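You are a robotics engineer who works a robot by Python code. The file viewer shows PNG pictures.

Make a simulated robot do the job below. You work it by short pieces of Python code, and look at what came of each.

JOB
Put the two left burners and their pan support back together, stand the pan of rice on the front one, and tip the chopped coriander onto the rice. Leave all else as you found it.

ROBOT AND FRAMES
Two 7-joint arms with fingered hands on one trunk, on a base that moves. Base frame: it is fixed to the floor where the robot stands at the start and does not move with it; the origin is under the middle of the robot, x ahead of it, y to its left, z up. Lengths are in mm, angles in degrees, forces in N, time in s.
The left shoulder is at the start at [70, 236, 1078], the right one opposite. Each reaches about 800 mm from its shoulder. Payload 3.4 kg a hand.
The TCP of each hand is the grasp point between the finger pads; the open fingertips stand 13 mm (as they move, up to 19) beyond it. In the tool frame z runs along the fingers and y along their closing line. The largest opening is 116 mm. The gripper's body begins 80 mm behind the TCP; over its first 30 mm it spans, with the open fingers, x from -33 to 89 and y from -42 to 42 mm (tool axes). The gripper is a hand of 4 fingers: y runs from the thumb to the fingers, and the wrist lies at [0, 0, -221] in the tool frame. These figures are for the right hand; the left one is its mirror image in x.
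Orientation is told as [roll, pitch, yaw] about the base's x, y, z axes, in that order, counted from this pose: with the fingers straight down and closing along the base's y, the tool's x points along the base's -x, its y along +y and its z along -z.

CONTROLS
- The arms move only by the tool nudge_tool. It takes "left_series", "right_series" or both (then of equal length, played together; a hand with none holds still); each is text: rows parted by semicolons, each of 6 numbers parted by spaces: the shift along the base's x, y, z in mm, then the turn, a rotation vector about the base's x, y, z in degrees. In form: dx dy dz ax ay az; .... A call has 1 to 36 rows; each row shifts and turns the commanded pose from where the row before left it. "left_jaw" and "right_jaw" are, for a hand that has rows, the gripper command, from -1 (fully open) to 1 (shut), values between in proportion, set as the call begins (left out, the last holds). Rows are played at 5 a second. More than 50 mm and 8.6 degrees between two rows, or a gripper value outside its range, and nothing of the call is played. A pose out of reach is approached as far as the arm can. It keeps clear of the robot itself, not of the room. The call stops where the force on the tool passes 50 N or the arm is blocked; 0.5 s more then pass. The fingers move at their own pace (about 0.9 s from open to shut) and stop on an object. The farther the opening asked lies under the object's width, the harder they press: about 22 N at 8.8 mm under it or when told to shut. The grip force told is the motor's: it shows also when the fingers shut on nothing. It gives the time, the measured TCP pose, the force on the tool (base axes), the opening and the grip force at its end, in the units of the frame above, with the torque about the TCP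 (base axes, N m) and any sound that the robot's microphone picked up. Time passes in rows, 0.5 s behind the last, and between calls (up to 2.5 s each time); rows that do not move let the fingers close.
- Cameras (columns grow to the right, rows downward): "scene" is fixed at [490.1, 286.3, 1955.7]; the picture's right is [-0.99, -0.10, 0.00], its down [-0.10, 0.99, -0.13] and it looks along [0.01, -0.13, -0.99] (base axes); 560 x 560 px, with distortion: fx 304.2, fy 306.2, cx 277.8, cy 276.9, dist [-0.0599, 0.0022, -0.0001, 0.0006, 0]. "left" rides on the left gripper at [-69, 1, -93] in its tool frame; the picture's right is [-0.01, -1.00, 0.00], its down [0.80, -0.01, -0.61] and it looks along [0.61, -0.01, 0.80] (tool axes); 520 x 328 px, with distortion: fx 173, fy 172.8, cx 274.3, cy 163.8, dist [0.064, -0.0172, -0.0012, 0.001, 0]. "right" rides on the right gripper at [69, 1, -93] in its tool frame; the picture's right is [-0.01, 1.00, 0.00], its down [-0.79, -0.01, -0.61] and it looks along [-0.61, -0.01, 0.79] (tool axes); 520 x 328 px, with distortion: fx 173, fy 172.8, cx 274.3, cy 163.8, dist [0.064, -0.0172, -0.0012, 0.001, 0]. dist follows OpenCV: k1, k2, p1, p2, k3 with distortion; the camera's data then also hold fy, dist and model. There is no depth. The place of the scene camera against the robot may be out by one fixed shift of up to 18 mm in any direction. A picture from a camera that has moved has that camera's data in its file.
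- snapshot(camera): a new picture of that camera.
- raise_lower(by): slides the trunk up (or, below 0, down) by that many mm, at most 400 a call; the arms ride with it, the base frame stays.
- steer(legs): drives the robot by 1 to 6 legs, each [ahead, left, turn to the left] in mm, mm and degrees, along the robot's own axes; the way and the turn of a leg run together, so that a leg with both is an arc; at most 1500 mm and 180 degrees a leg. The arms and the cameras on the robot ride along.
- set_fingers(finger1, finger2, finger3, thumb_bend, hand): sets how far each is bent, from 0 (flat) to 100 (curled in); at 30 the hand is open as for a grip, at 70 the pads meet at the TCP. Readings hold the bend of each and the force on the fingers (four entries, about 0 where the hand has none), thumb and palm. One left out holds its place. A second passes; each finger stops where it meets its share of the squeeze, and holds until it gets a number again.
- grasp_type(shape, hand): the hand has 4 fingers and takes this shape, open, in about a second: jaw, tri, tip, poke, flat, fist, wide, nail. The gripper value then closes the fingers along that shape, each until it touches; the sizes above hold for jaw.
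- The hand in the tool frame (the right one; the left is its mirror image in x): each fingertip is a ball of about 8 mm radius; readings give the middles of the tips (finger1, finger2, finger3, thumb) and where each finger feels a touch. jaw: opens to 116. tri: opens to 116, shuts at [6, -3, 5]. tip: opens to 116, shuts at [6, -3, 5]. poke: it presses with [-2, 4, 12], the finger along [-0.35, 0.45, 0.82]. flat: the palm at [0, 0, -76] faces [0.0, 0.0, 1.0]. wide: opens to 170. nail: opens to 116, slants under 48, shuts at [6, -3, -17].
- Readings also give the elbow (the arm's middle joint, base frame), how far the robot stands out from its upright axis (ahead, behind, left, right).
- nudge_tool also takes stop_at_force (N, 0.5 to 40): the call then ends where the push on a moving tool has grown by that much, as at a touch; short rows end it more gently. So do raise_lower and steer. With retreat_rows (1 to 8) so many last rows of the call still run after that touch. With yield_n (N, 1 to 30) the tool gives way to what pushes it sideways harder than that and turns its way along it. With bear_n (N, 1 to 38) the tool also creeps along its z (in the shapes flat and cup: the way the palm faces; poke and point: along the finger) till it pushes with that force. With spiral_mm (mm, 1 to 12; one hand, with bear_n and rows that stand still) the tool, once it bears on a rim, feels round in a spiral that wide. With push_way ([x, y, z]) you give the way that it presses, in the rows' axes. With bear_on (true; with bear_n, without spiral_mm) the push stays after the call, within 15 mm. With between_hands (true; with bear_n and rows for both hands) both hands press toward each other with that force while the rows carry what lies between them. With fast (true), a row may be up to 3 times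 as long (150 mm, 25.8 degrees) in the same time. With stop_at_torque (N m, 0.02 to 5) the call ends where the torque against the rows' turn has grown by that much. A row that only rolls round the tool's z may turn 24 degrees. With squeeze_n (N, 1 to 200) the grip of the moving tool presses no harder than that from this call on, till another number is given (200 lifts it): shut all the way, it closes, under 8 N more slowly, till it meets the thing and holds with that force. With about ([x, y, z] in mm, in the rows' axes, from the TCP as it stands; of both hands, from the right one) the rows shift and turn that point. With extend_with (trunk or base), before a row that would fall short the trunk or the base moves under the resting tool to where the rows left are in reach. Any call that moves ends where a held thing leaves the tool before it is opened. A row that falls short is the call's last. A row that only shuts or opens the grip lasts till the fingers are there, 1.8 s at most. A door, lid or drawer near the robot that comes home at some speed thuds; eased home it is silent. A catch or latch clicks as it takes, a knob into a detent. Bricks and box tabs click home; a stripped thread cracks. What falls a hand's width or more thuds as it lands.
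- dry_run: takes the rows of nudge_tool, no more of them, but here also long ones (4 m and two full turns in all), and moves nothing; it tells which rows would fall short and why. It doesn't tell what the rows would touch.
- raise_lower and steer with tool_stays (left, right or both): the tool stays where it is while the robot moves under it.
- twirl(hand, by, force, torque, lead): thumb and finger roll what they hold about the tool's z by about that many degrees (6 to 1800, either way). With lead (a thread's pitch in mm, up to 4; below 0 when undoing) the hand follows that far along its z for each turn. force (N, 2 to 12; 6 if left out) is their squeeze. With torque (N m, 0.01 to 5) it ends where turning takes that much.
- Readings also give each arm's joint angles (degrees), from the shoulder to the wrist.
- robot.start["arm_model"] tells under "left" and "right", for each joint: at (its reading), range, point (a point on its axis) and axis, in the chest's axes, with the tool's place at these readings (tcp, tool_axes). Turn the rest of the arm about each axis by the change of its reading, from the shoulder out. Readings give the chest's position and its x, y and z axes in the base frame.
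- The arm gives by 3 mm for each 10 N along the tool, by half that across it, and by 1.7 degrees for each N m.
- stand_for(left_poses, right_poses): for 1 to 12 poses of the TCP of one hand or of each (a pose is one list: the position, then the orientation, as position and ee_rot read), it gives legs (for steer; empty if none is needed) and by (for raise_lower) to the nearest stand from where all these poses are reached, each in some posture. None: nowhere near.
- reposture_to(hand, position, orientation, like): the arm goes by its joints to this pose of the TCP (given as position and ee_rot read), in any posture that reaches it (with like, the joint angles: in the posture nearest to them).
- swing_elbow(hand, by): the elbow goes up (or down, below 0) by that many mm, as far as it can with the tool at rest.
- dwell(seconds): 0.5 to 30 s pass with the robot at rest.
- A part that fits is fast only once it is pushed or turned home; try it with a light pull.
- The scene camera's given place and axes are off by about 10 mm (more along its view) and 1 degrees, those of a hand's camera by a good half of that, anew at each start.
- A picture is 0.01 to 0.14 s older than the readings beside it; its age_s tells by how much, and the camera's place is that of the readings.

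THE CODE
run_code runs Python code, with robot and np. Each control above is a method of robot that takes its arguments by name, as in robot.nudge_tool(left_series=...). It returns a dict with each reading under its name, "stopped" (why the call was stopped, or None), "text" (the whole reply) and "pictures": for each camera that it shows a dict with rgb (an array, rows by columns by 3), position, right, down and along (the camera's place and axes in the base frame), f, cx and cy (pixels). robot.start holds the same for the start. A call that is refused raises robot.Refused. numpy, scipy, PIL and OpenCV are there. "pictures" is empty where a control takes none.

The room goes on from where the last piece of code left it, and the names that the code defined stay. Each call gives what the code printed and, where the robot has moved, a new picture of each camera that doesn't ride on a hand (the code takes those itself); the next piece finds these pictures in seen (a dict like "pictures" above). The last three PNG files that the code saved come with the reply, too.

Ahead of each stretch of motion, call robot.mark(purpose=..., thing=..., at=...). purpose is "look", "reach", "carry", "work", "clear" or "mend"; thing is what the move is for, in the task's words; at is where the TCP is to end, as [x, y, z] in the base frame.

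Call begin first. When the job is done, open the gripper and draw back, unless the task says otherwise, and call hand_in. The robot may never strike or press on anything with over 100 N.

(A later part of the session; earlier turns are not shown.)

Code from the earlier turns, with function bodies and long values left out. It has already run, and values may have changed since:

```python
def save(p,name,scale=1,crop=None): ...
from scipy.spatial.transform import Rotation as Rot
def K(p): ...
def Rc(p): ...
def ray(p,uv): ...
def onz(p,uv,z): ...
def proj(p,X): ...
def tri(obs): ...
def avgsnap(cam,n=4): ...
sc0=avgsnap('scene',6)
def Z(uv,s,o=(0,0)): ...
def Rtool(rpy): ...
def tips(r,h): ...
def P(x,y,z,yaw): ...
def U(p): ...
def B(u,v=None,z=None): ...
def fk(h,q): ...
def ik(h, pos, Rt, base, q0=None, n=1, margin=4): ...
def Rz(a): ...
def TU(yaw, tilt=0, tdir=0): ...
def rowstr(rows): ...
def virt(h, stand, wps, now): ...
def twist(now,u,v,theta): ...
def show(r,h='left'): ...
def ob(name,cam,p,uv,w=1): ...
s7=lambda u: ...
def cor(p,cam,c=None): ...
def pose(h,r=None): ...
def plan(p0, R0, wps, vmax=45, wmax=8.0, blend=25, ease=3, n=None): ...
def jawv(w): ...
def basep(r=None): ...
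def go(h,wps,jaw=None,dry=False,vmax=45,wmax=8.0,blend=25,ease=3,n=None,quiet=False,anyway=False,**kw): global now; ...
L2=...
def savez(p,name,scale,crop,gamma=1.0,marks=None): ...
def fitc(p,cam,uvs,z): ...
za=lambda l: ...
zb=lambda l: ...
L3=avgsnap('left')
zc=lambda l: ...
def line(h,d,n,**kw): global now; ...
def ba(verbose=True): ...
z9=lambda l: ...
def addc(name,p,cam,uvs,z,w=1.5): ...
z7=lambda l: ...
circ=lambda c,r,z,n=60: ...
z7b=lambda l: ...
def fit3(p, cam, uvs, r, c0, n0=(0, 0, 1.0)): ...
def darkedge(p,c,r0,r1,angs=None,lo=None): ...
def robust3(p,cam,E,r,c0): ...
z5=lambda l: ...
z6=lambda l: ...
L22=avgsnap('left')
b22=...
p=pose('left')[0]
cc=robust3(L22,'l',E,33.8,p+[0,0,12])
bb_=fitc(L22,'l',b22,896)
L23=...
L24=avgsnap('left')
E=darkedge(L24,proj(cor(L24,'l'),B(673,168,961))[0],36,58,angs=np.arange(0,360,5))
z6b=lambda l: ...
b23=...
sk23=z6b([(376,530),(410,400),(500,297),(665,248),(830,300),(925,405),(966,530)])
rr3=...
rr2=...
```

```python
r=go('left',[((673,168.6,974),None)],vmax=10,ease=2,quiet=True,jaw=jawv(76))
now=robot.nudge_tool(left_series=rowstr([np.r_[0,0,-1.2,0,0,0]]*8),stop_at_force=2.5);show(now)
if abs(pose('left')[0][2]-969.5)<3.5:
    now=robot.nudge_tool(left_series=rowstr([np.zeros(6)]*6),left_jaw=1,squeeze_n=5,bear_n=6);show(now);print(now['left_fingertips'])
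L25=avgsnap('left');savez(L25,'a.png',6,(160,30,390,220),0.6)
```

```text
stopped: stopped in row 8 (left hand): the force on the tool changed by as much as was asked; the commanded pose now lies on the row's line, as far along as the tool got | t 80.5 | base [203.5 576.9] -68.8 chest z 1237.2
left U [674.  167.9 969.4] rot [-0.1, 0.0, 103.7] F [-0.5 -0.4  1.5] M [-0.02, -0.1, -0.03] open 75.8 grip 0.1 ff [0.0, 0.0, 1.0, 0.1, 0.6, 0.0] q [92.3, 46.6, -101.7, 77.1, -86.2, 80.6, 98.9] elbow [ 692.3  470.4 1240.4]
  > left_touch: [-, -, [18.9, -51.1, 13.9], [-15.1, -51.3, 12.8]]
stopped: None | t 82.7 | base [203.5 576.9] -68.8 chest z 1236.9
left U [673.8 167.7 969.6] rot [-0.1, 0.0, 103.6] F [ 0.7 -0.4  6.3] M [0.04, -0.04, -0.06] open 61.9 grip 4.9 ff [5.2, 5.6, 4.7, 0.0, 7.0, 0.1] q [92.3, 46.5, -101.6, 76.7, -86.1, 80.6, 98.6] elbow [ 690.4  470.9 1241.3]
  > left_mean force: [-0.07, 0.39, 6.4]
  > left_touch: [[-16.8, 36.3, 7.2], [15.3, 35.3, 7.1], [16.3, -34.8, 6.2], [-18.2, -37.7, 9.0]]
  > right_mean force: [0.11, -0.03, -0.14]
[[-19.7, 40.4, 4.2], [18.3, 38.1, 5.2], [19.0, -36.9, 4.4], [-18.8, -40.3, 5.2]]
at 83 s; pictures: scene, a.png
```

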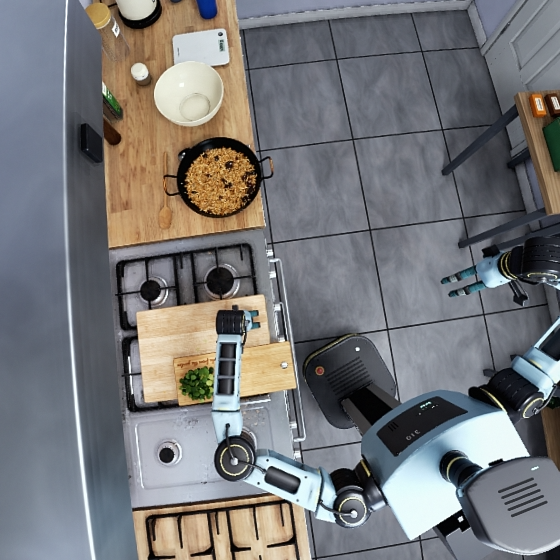

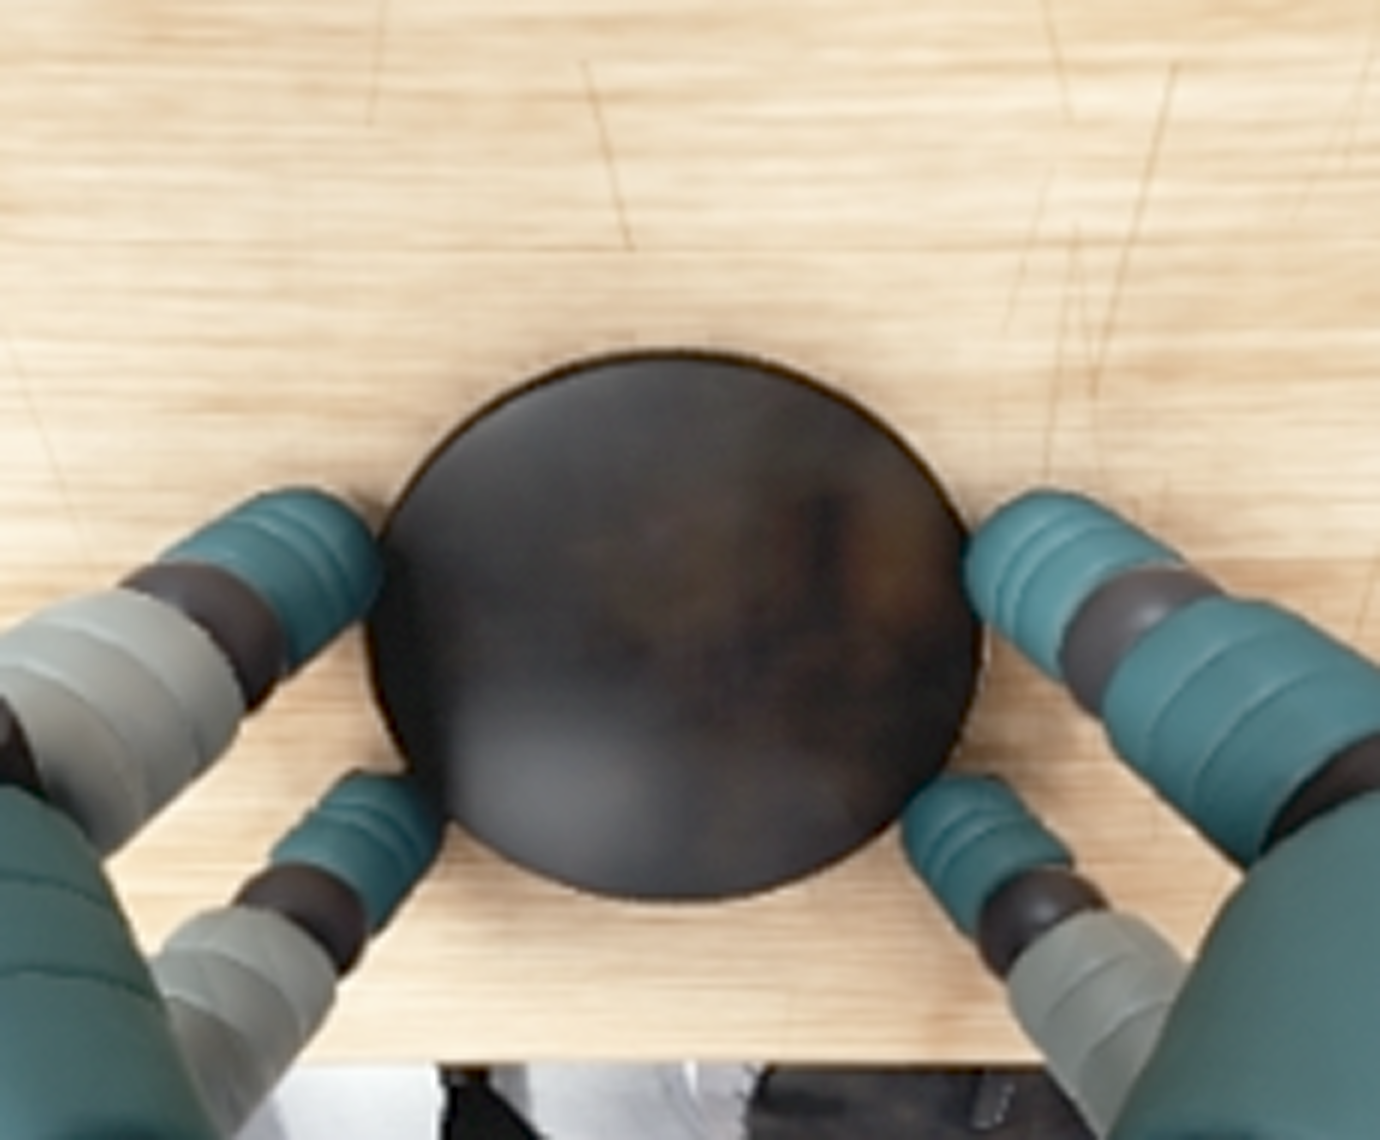

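```python
robot.mark(purpose='carry',thing='big burner cap',at=B(735,575,928).tolist())
now=robot.nudge_tool(left_series=rowstr([np.r_[0,0,3,0,0,0]]*3+[np.zeros(6)]));show(now);print(now['left_fingertips'])
L26=avgsnap('left');savez(L26,'a.png',6,(160,30,390,220),0.6)
```

```text
stopped: None | t 83.6 | base [203.5 576.9] -68.8 chest z 1237.1
left U [674.3 168.8 976.5] rot [0.2, 0.0, 103.6] F [-0.9 -0.4 -1. ] M [0.03, -0.03, 0.0] open 61.8 grip 5.0 ff [4.1, 4.4, 4.0, 0.0, 4.2, 0.1] q [92.9, 47.1, -101.3, 77.7, -86.0, 81.4, 98.9] elbow [ 693.   472.1 1241.9]
  > left_touch: [[-17.1, 34.0, 5.3], [14.5, 33.6, 5.3], [14.8, -31.1, 5.5], [-17.9, -34.3, 4.5]]
[[-19.7, 40.4, 4.2], [18.3, 38.1, 5.2], [19.0, -36.9, 4.4], [-18.5, -38.9, 5.3]]
at 84 s; pictures: scene, a.png
```

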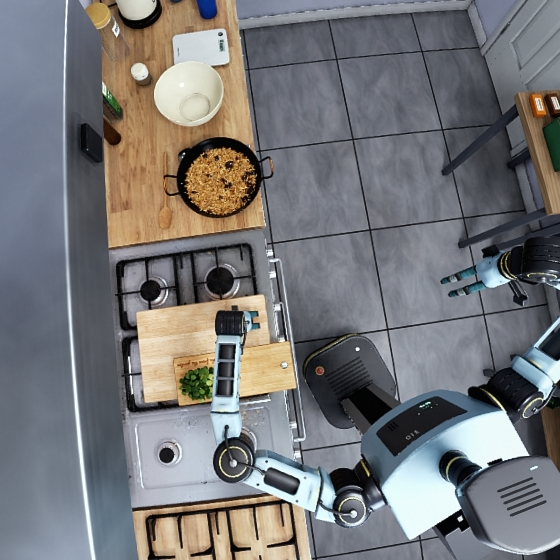

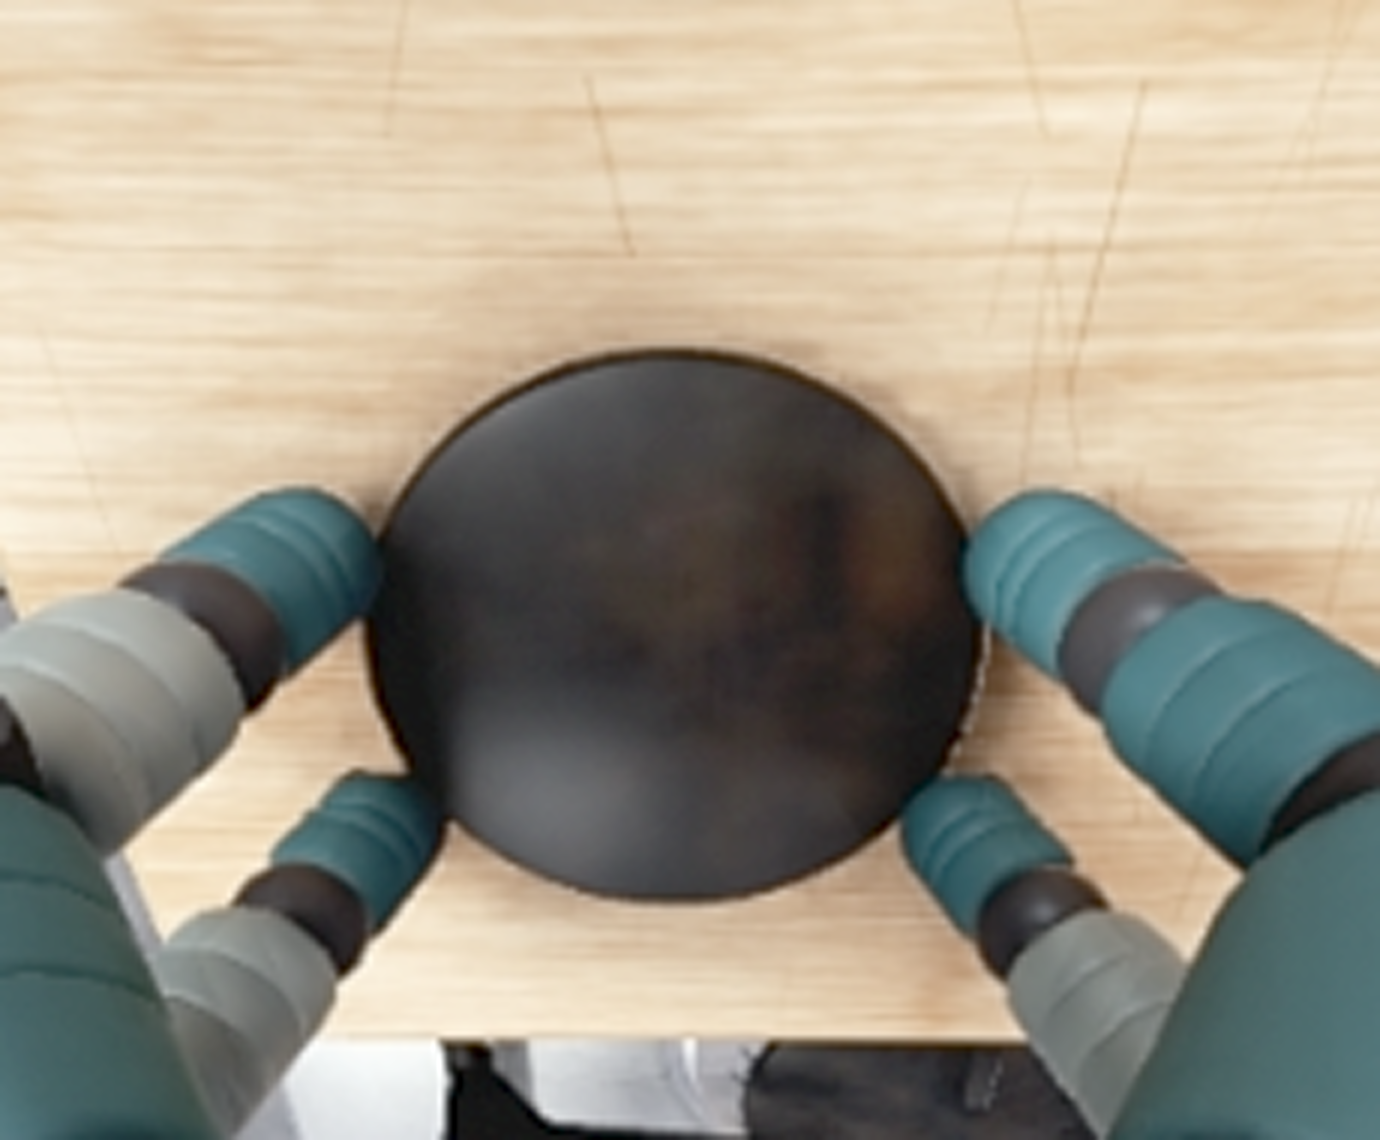

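```python
r=go('left',[((675,172,997),None)],vmax=8,ease=1)
t=now['left_touch'];print(t)
if now['left_opening']>60 and all(x is not None and x[2]<6.5 for x in t):
    p,R=pose('left')
    r=go('left',[((690,420,997),TU(75)),((735.6,576,985),TU(65)),((735.6,576,938),None)],vmax=26,ease=4,blend=18)
L27=avgsnap('left');savez(L27,'a.png',6,(160,30,390,220),0.7)
```

```text
stopped: None | t 84.8 | base [203.5 576.9] -68.8 chest z 1237.1
left U [675.6 170.2 997. ] rot [0.2, 0.0, 103.6] F [ 0.6  0.1 -1.4] M [-0.0, -0.02, 0.0] open 61.8 grip 4.8 ff [4.0, 4.3, 3.9, 0.0, 4.3, 0.1] q [94.9, 48.0, -100.4, 78.7, -85.3, 83.9, 99.0] elbow [ 691.7  478.3 1249. ]
  > left_touch: [[-17.1, 33.5, 4.9], [14.8, 32.6, 5.2], [15.0, -31.5, 5.0], [-17.1, -32.9, 5.1]]
[[-17.1, 33.5, 4.9], [14.8, 32.6, 5.2], [15.0, -31.5, 5.0], [-17.1, -32.9, 5.1]]
stopped: None | t 89.6 | base [203.5 576.9] -68.8 chest z 1242.1
left U [736.6 576.6 936.3] rot [0.2, 0.2, 78.7] F [-0.1 -0.4 -1.1] M [-0.04, 0.02, 0.01] open 61.4 grip 5.2 ff [4.0, 4.0, 4.0, 0.0, 4.3, 0.0] q [95.2, 134.6, -109.5, 129.2, -102.7, 80.1, 40.2] elbow [ 586.   832.5 1217. ]
  > left_touch: [[-17.2, 34.0, 4.9], [15.0, 33.0, 5.2], [15.3, -31.8, 4.6], [-17.2, -34.1, 5.7]]
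at 90 s; pictures: scene, a.png
```

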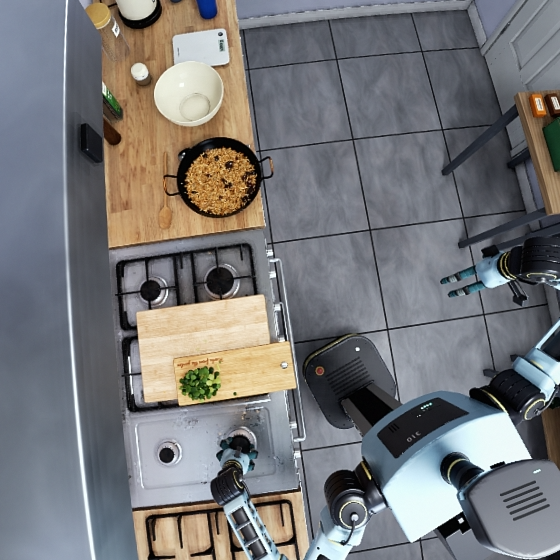

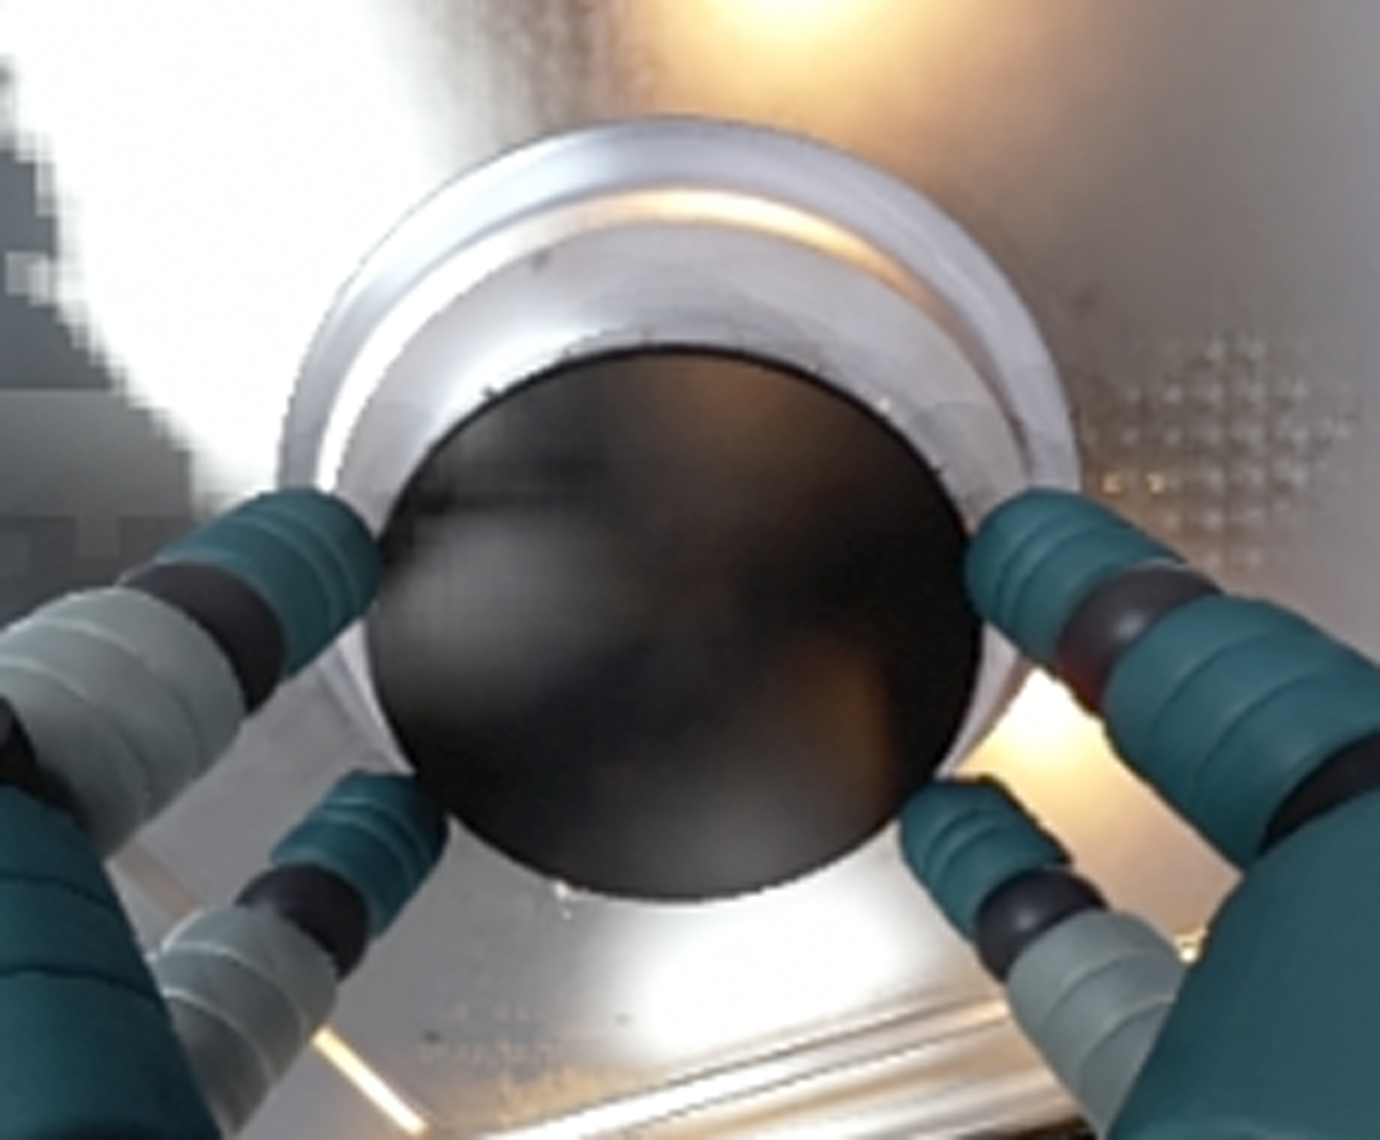

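```python
b27=z6([(275,485),(305,350),(385,232),(490,155),(580,125),(680,114),(790,128),(900,178),(990,258),(1060,375),(1083,480)])
sk27=z6([(335,485),(375,385),(450,297),(560,238),(680,221),(800,242),(910,302),(990,395),(1027,480)])
ce=z6([(385,540),(450,425),(560,362),(678,342),(800,365),(900,422),(968,530),(985,630),(940,775),(850,855),(680,902),(500,853),(412,775),(367,630)])
p=pose('left')[0];print(p)
for z in (926,928,930): print(z,'cap',fitc(L27,'l',ce,z))
for z in (894,896,898): print(z,'boss',fitc(L27,'l',b27,z))
for z in (903,905,907): print(z,'skirt',fitc(L27,'l',sk27,z))
```

```text
[736.6 576.6 936.3]
926 cap [734.8 577.5  38.2   0.5]
928 cap [735.3 578.5  37.5   0.4]
930 cap [735.8 579.6  36.8   0.4]
894 boss [733.  573.5  58.5   0.1]
896 boss [733.4 574.4  57.7   0.1]
898 boss [733.9 575.3  56.9   0.1]
903 skirt [733.5 573.8  49.1   0.2]
905 skirt [733.9 574.7  48.4   0.1]
907 skirt [734.4 575.7  47.7   0.1]
at 90 s; pictures: none, as the robot has not moved
```

```python
rows=[np.r_[B(-.85,-2.15,-1.5),0,0,0]]*2
now=robot.nudge_tool(left_series=rowstr(rows));show(now)
L28=avgsnap('left');savez(L28,'a.png',6,(160,30,390,220),0.7)
```

```text
stopped: None | t 90.4 | base [203.5 576.9] -68.8 chest z 1242.1
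left U [735.  573.2 934.8] rot [0.2, 0.2, 78.7] F [ 0.2 -0.5 -1.5] M [-0.02, 0.03, 0.01] open 61.4 grip 4.9 ff [4.0, 4.0, 4.0, 0.0, 4.3, 0.1] q [95.2, 134.0, -110.1, 129.4, -103.1, 79.7, 41.1] elbow [ 587.9  833.7 1216. ]
  > left_touch: [[-16.8, 33.8, 5.3], [15.3, 33.6, 5.1], [15.3, -32.5, 4.0], [-17.1, -34.0, 5.7]]
at 90 s; pictures: scene, a.png
```

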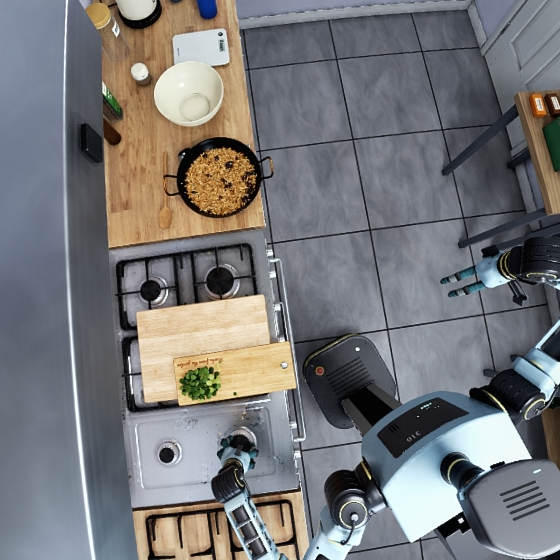

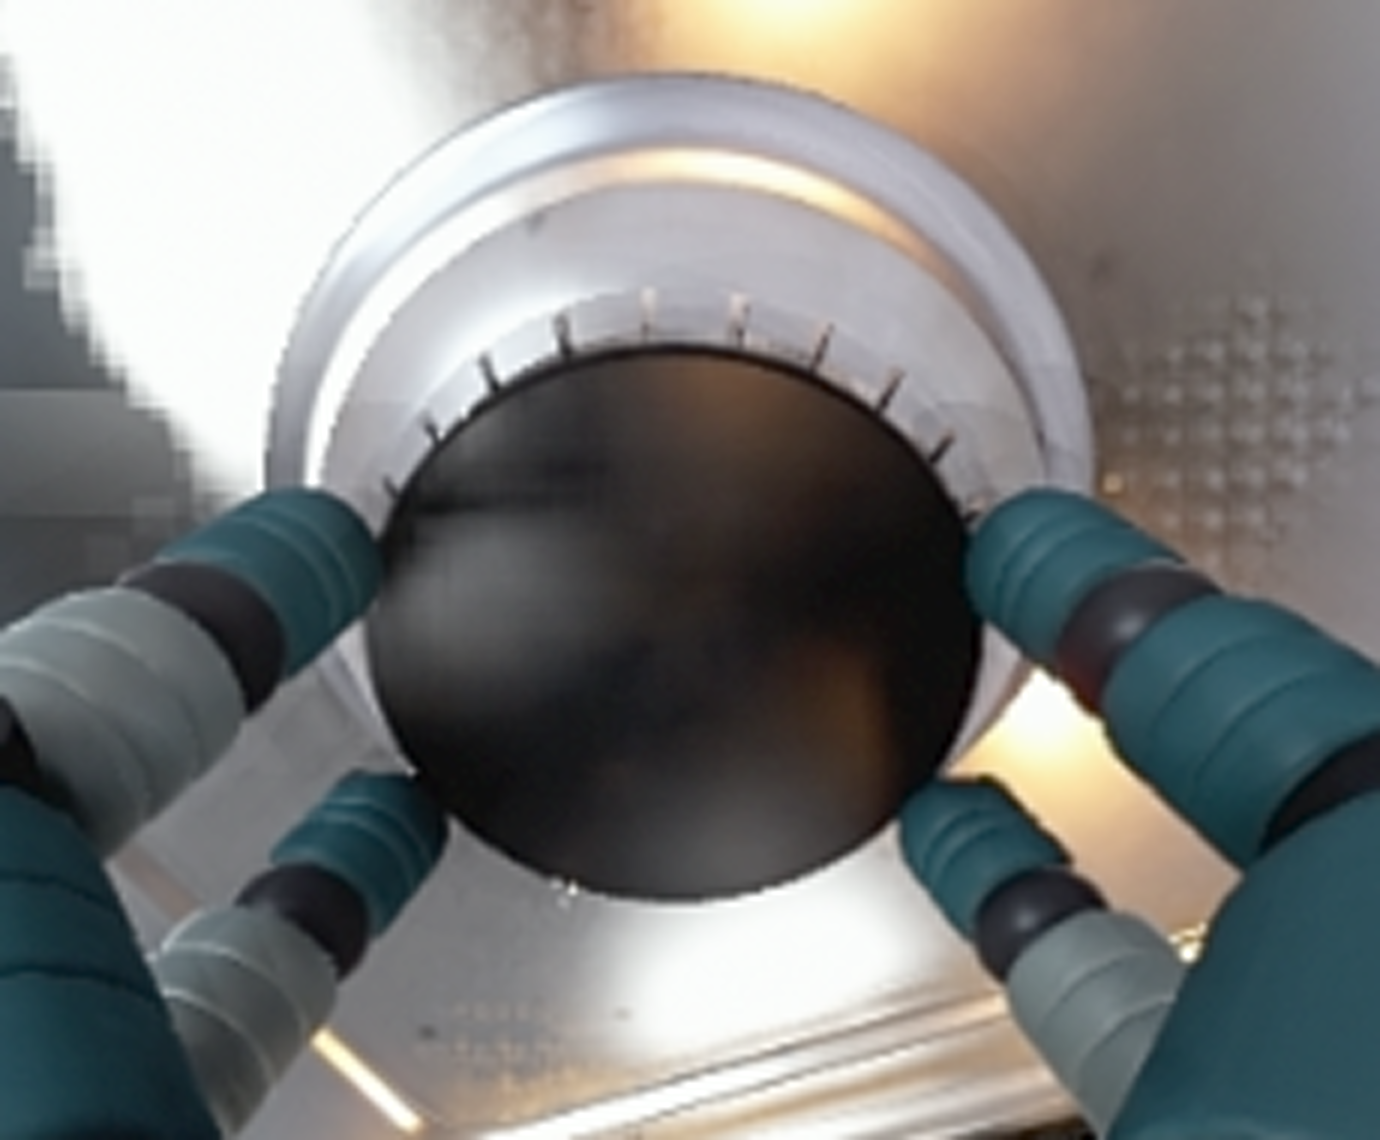

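```python
b28=z6([(263,480),(290,335),(370,208),(480,118),(580,82),(680,71),(790,85),(900,135),(1000,220),(1075,350),(1097,470)])
sk28=z6([(322,480),(362,358),(440,265),(550,200),(680,182),(800,202),(915,265),(1003,365),(1045,475)])
def atr(p,uv,r,z0):
    a=fitc(p,'l',uv,z0);b=fitc(p,'l',uv,z0+2);z=z0+2*(r-a[2])/(b[2]-a[2]);return np.r_[fitc(p,'l',uv,z)[:2],z]
a,b,c=atr(L28,ce,37,927),atr(L28,b28,57.4,896),atr(L28,sk28,48.4,905);print(a,b,c)
d=(b[:2]+c[:2])/2-a[:2];print(d)
if np.linalg.norm(d)<2.5:
    rows=[np.r_[B(d[0]*.7,d[1]*.7,-1),0,0,0]]+[np.r_[0,0,-1.0,0,0,0]]*11
    now=robot.nudge_tool(left_series=rowstr(rows),stop_at_force=2.5);show(now)
    L29=avgsnap('left');savez(L29,'a.png',6,(160,30,390,220),0.7)
```

```text
[734.7 575.2 928.1] [734.4 573.9 897.7] [734.8 574.1 906.3]
[-0.1 -1.1]
stopped: stopped in row 10 (left hand): the force on the tool changed by as much as was asked; the commanded pose now lies on the row's line, as far along as the tool got | t 92.9 | base [203.5 576.9] -68.8 chest z 1242.1
left U [732.4 574.5 928.2] rot [0.1, 0.2, 78.7] F [ 0.4 -1.1  0. ] M [-0.0, -0.01, 0.0] open 61.4 grip 4.9 ff [4.3, 4.1, 4.3, 0.0, 4.7, 0.0] q [94.8, 133.4, -111.3, 129.0, -103.8, 78.3, 41.6] elbow [ 588.   834.9 1219.1]
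  > left_touch: [[-17.0, 34.1, 4.7], [14.3, 32.5, 5.3], [15.1, -32.6, 6.1], [-17.5, -33.8, 5.1]]
at 93 s; pictures: scene, a.png
```

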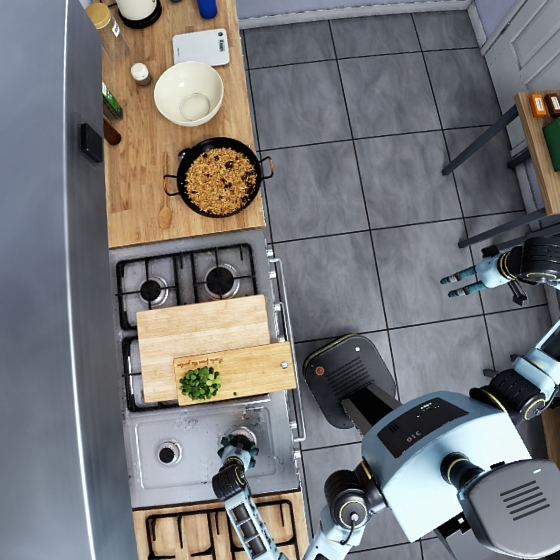

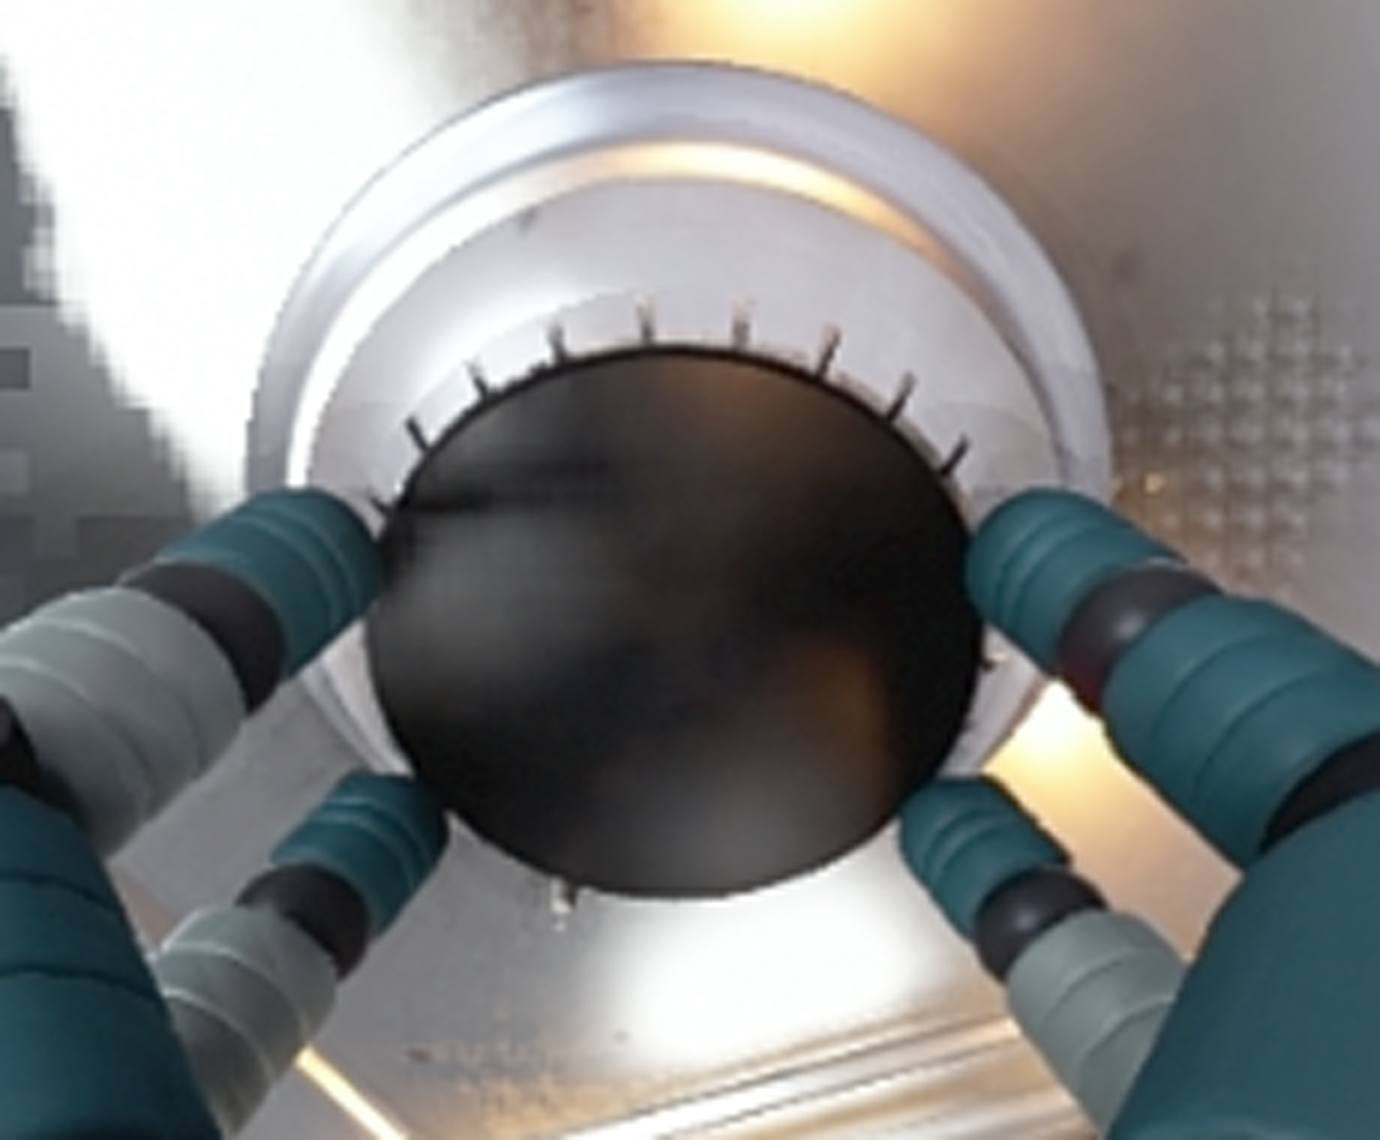

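```python
robot.mark(purpose='clear',thing='big burner cap',at=B(735,575,980).tolist())
now=robot.nudge_tool(left_series=rowstr([np.zeros(6)]*2),left_jaw=jawv(80))
r=go('left',[((735,576,980),None)],vmax=20,ease=2)
L30=avgsnap('left');savez(L30,'a.png',6,(160,10,390,200),0.8)
c0=proj(cor(L30,'l'),B(734,574,920))[0]
print(robust3(L30,'l',darkedge(L30,c0,31,46),37,[734,574,920]))
```

```text
stopped: None | t 95.6 | base [203.5 576.9] -68.8 chest z 1245.6
left U [732.4 575.4 981.2] rot [0.1, 0.3, 78.2] F [-0.6 -0.4 -0.1] M [0.05, 0.01, 0.01] open 81.2 grip 0.1 ff [0.0, 0.1, 0.0, 0.0, 0.1, 0.0] q [95.6, 136.1, -101.6, 131.8, -97.9, 86.9, 39.7] elbow [ 580.1  838.2 1223.3]
(array([734.4, 574.9, 918.7]), [0.007, 0.029, 1.0], np.float64(0.11), 50)
at 96 s; pictures: scene, a.png
```

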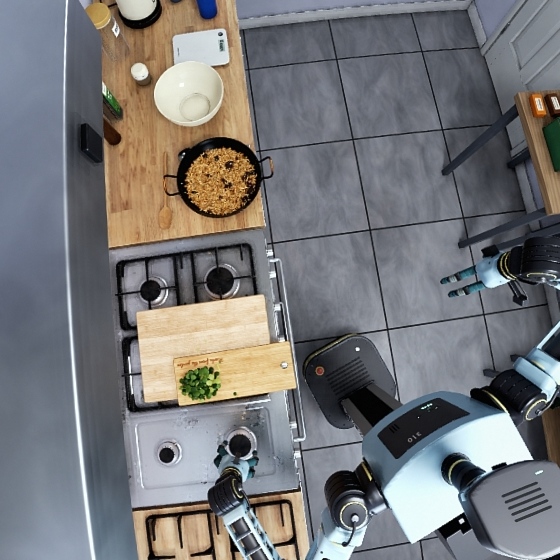

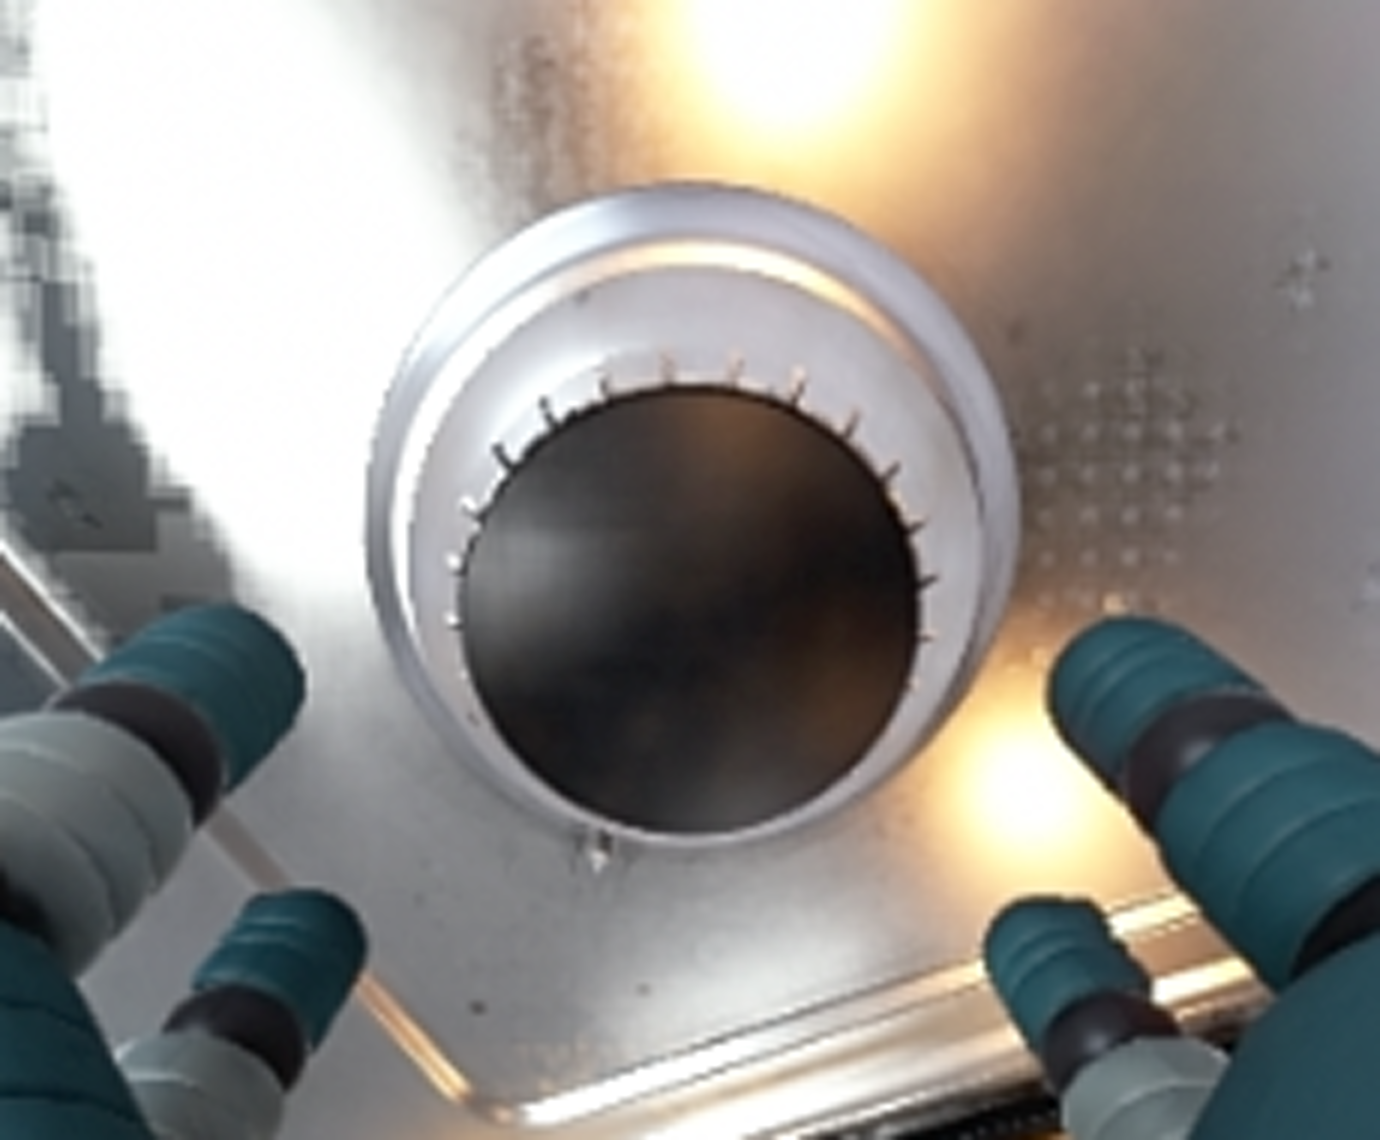

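```python
q=cor(sc0,'s');zs=lambda u:Z(u,6,(125,480))
for k,u in dict(rR=(342,410),rBack=(300,463),rFront=(397,453),fR=(797,358),fBack=(755,411),fFront=(852,400),fL=(812,453),mid=(560,327)).items(): print(k,U(onz(q,zs(u),958)))
for k,u in dict(cb1a=(502,210),cb1b=(537,478),cb2a=(615,195),cb2b=(652,478),frameR1=(250,213),frameR2=(850,143),frameFront=(1005,240),frameFront2=(1037,470),frameRear=(140,300),frameRear2=(150,420)).items(): print(k,U(onz(q,zs(u),922)))
zt=lambda u:Z(u,8,(125,400))
for k,u in dict(trRear1=(88,230),trRear2=(135,680),trR1=(200,178),trR2=(1080,60),trFront1=(1155,110),trFront2=(1210,540),trL1=(200,712),trL2=(1130,602)).items(): print(k,U(onz(q,zt(u),897)))
z7c=lambda u:Z(u,7,(105,220))
for k,u in dict(frameR1=(200,282),frameR2=(900,183),rear1=(88,350),rear2=(115,680),front1=(1018,210),front2=(1052,500),cb1=(490,300),cb1b=(512,580),cb2=(612,280),cb2b=(640,560)).items(): print('right support',k,U(onz(q,z7c(u),905)))
for k,u in dict(rearprong=(75,524),rrR=(290,275),rfR=(782,200),mid=(538,342)).items(): print('right support top',k,U(onz(q,z7c(u),941)))
robot.mark(purpose='reach',thing='pan support',at=B(838,892,925).tolist())
go('left',[((760,650,1040),None),((838,895,1050),TU(90))],dry=True)
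```

```text
rR [954.4 860.8 958. ]
rBack [981.  887.1 958. ]
rFront [927.7 886.3 958. ]
fR [708.1 858.  958. ]
fBack [733.9 883.3 958. ]
fFront [682.  883.5 958. ]
fL [706.8 908.9 958. ]
mid [831.6 828.  958. ]
cb1a [865.7 784.8 922. ]
cb1b [865.3 932.9 922. ]
cb2a [802.2 783.3 922. ]
cb2b [801.9 939.3 922. ]
frameR1 [1006.8  773.1  922. ]
frameR2 [669.8 770.2 922. ]
frameFront [592.2 832.9 922. ]
frameFront2 [591.2 959.9 922. ]
frameRear [1075.4  815.6  922. ]
frameRear2 [1078.4  882.4  922. ]
trRear1 [1092.2  487.7  897. ]
trRear2 [1092.2  678.   897. ]
trR1 [1040.3  470.9  897. ]
trR2 [654.6 465.1 897. ]
trFront1 [625.4 489.8 897. ]
trFront2 [625.1 669.3 897. ]
trL1 [1065.1  693.9  897. ]
trL2 [662.  690.5 897. ]
right support frameR1 [1047.7  -98.1  905. ]
right support frameR2 [ 679.8 -100.8  905. ]
right support rear1 [1109.7  -70.6  905. ]
right support rear2 [1106.8   99.6  905. ]
right support front1 [621.3 -78.8 905. ]
right support front2 [621.7  70.2 905. ]
right support cb1 [896.5 -68.4 905. ]
right support cb1b [897.8  75.1 905. ]
right support cb2 [832.6 -70.4 905. ]
right support cb2b [831.9  73.3 905. ]
right support top rearprong [1102.9   23.   941. ]
right support top rrR [984.6 -86.7 941. ]
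right support top rfR [734.6 -91.2 941. ]
right support top mid [862.5 -36.6 941. ]
11 rows left hand would fall short: row 5, 6, 7, 8, 9, 10 (row 5: joint 2 at its end (1 is at the shoulder); short by 39.0 mm and 4.0 degrees; another posture of the arm reaches the last pose; with extend_with the robot looks for a place from which the rows are in reach)
at 96 s; pictures: scene
```

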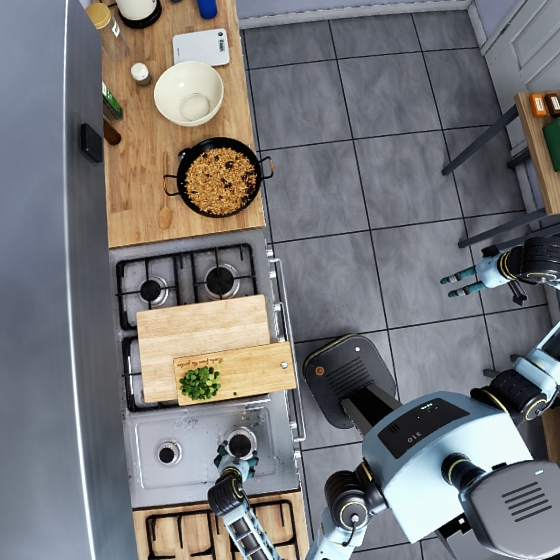

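```python
for path in ([((850,640,1035),TU(80)),((831,885,1040),TU(90))],[((900,660,1020),TU(80)),((850,850,1020),TU(90)),((831,885,1020),None)],[((850,640,1005),TU(80)),((831,885,1005),TU(90)),((831,885,930),None)]):
    go('left',path,dry=True)
for w in [(831,885,1040),(831,885,930),(800,700,1040)]: print(ik('left',B(w),TU(90),basep(),now['left_joint angles']))
for sv in (640,690,740):
    stand=(203.5,sv,-68.8,0);d=sv-577
    seq=[((733,575+d,1000),TU(65)),((831,885,1040),TU(90)),((831,885,928),TU(90)),((831,885,985),TU(90)),((858,576,985),TU(90)),((858,576,905),TU(90)),((858,576,1040),TU(90))]
    print(sv,robot.dry_run(left_series=rowstr(virt('left',stand,seq,now)))['text'].split('\n')[0])
```

```text
12 rows every row is in reach
13 rows every row is in reach
14 rows every row is in reach
(np.float64(8.466082581382656), array([ 112.8,  143. ,  -78.5,   77.2, -114.6,  111. ,   -3.1]))
(np.float64(0.000521830741008989), array([  81.6,  143. , -110.3,   78. ,  -77.4,   66.9,    0. ]))
(np.float64(5.050734456891715), array([ 112.5,  143. ,  -90. ,  112.2, -102. ,  110.3,   36. ]))
640 left hand would fall short: row 2, 3 (row 2: joint 2 at its end (1 is at the shoulder); short by 158.0 mm and 14.0 degrees; another posture of the arm reaches the last pose; with extend_with the robot looks for a place from which the rows are in reach)
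690 every row is in reach
740 every row is in reach
at 96 s; pictures: scene
```

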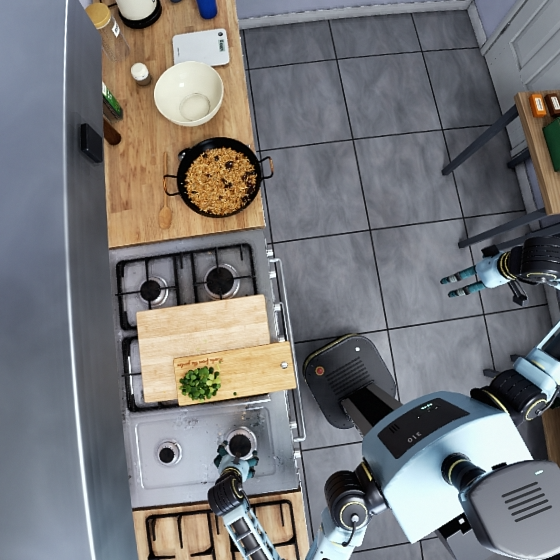

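```python
seq=[((850,640,1020),TU(80)),((850,850,1020),TU(90)),((831,885,1015),TU(90)),((831,885,925),TU(90)),((835,885,985),TU(90)),((860,800,985),TU(90)),((858,576,985),TU(90)),((858,576,905),TU(90))]
p,R=pose('left');rows=[]
for w,Rw in seq: rows.append(np.r_[B(np.array(w)-p),Rot.from_matrix(Rw@R.T).as_rotvec(degrees=True)]);p=np.array(w,float);R=Rw
t=robot.dry_run(left_series=rowstr(rows))['text'];print(t)
if 'every row' in t:
    r=go('left',[((850,640,1020),TU(80)),((850,850,1020),TU(90)),((831.5,885,1015),TU(90.7))],jaw=jawv(100),vmax=40,blend=35)
    if r: L31=avgsnap('left');savez(L31,'a.png',3,(0,0,520,328),0.7)
```

```text
every row is in reach
left fingertips at the last pose, as now bent (base frame): [[650.0, 768.0, 900.0], [659.0, 731.0, 900.0], [752.0, 753.0, 900.0], [743.0, 789.0, 900.0]]
stopped: None | t 99.4 | base [203.5 576.9] -68.8 chest z 1239.0
left U [ 831.4  886.5 1014.3] rot [-0.1, -0.2, 104.5] F [-0.2  0.4 -0.2] M [0.02, -0.01, 0.0] open 101.4 grip 0.1 ff [0.0, 0.0, 0.0, 0.0, 0.0, 0.0] q [113.8, 146.6, -81.3, 80.5, -114.4, 107.3, -1.7] elbow [ 540.3  848.2 1156.2]
at 99 s; pictures: scene, a.png
```

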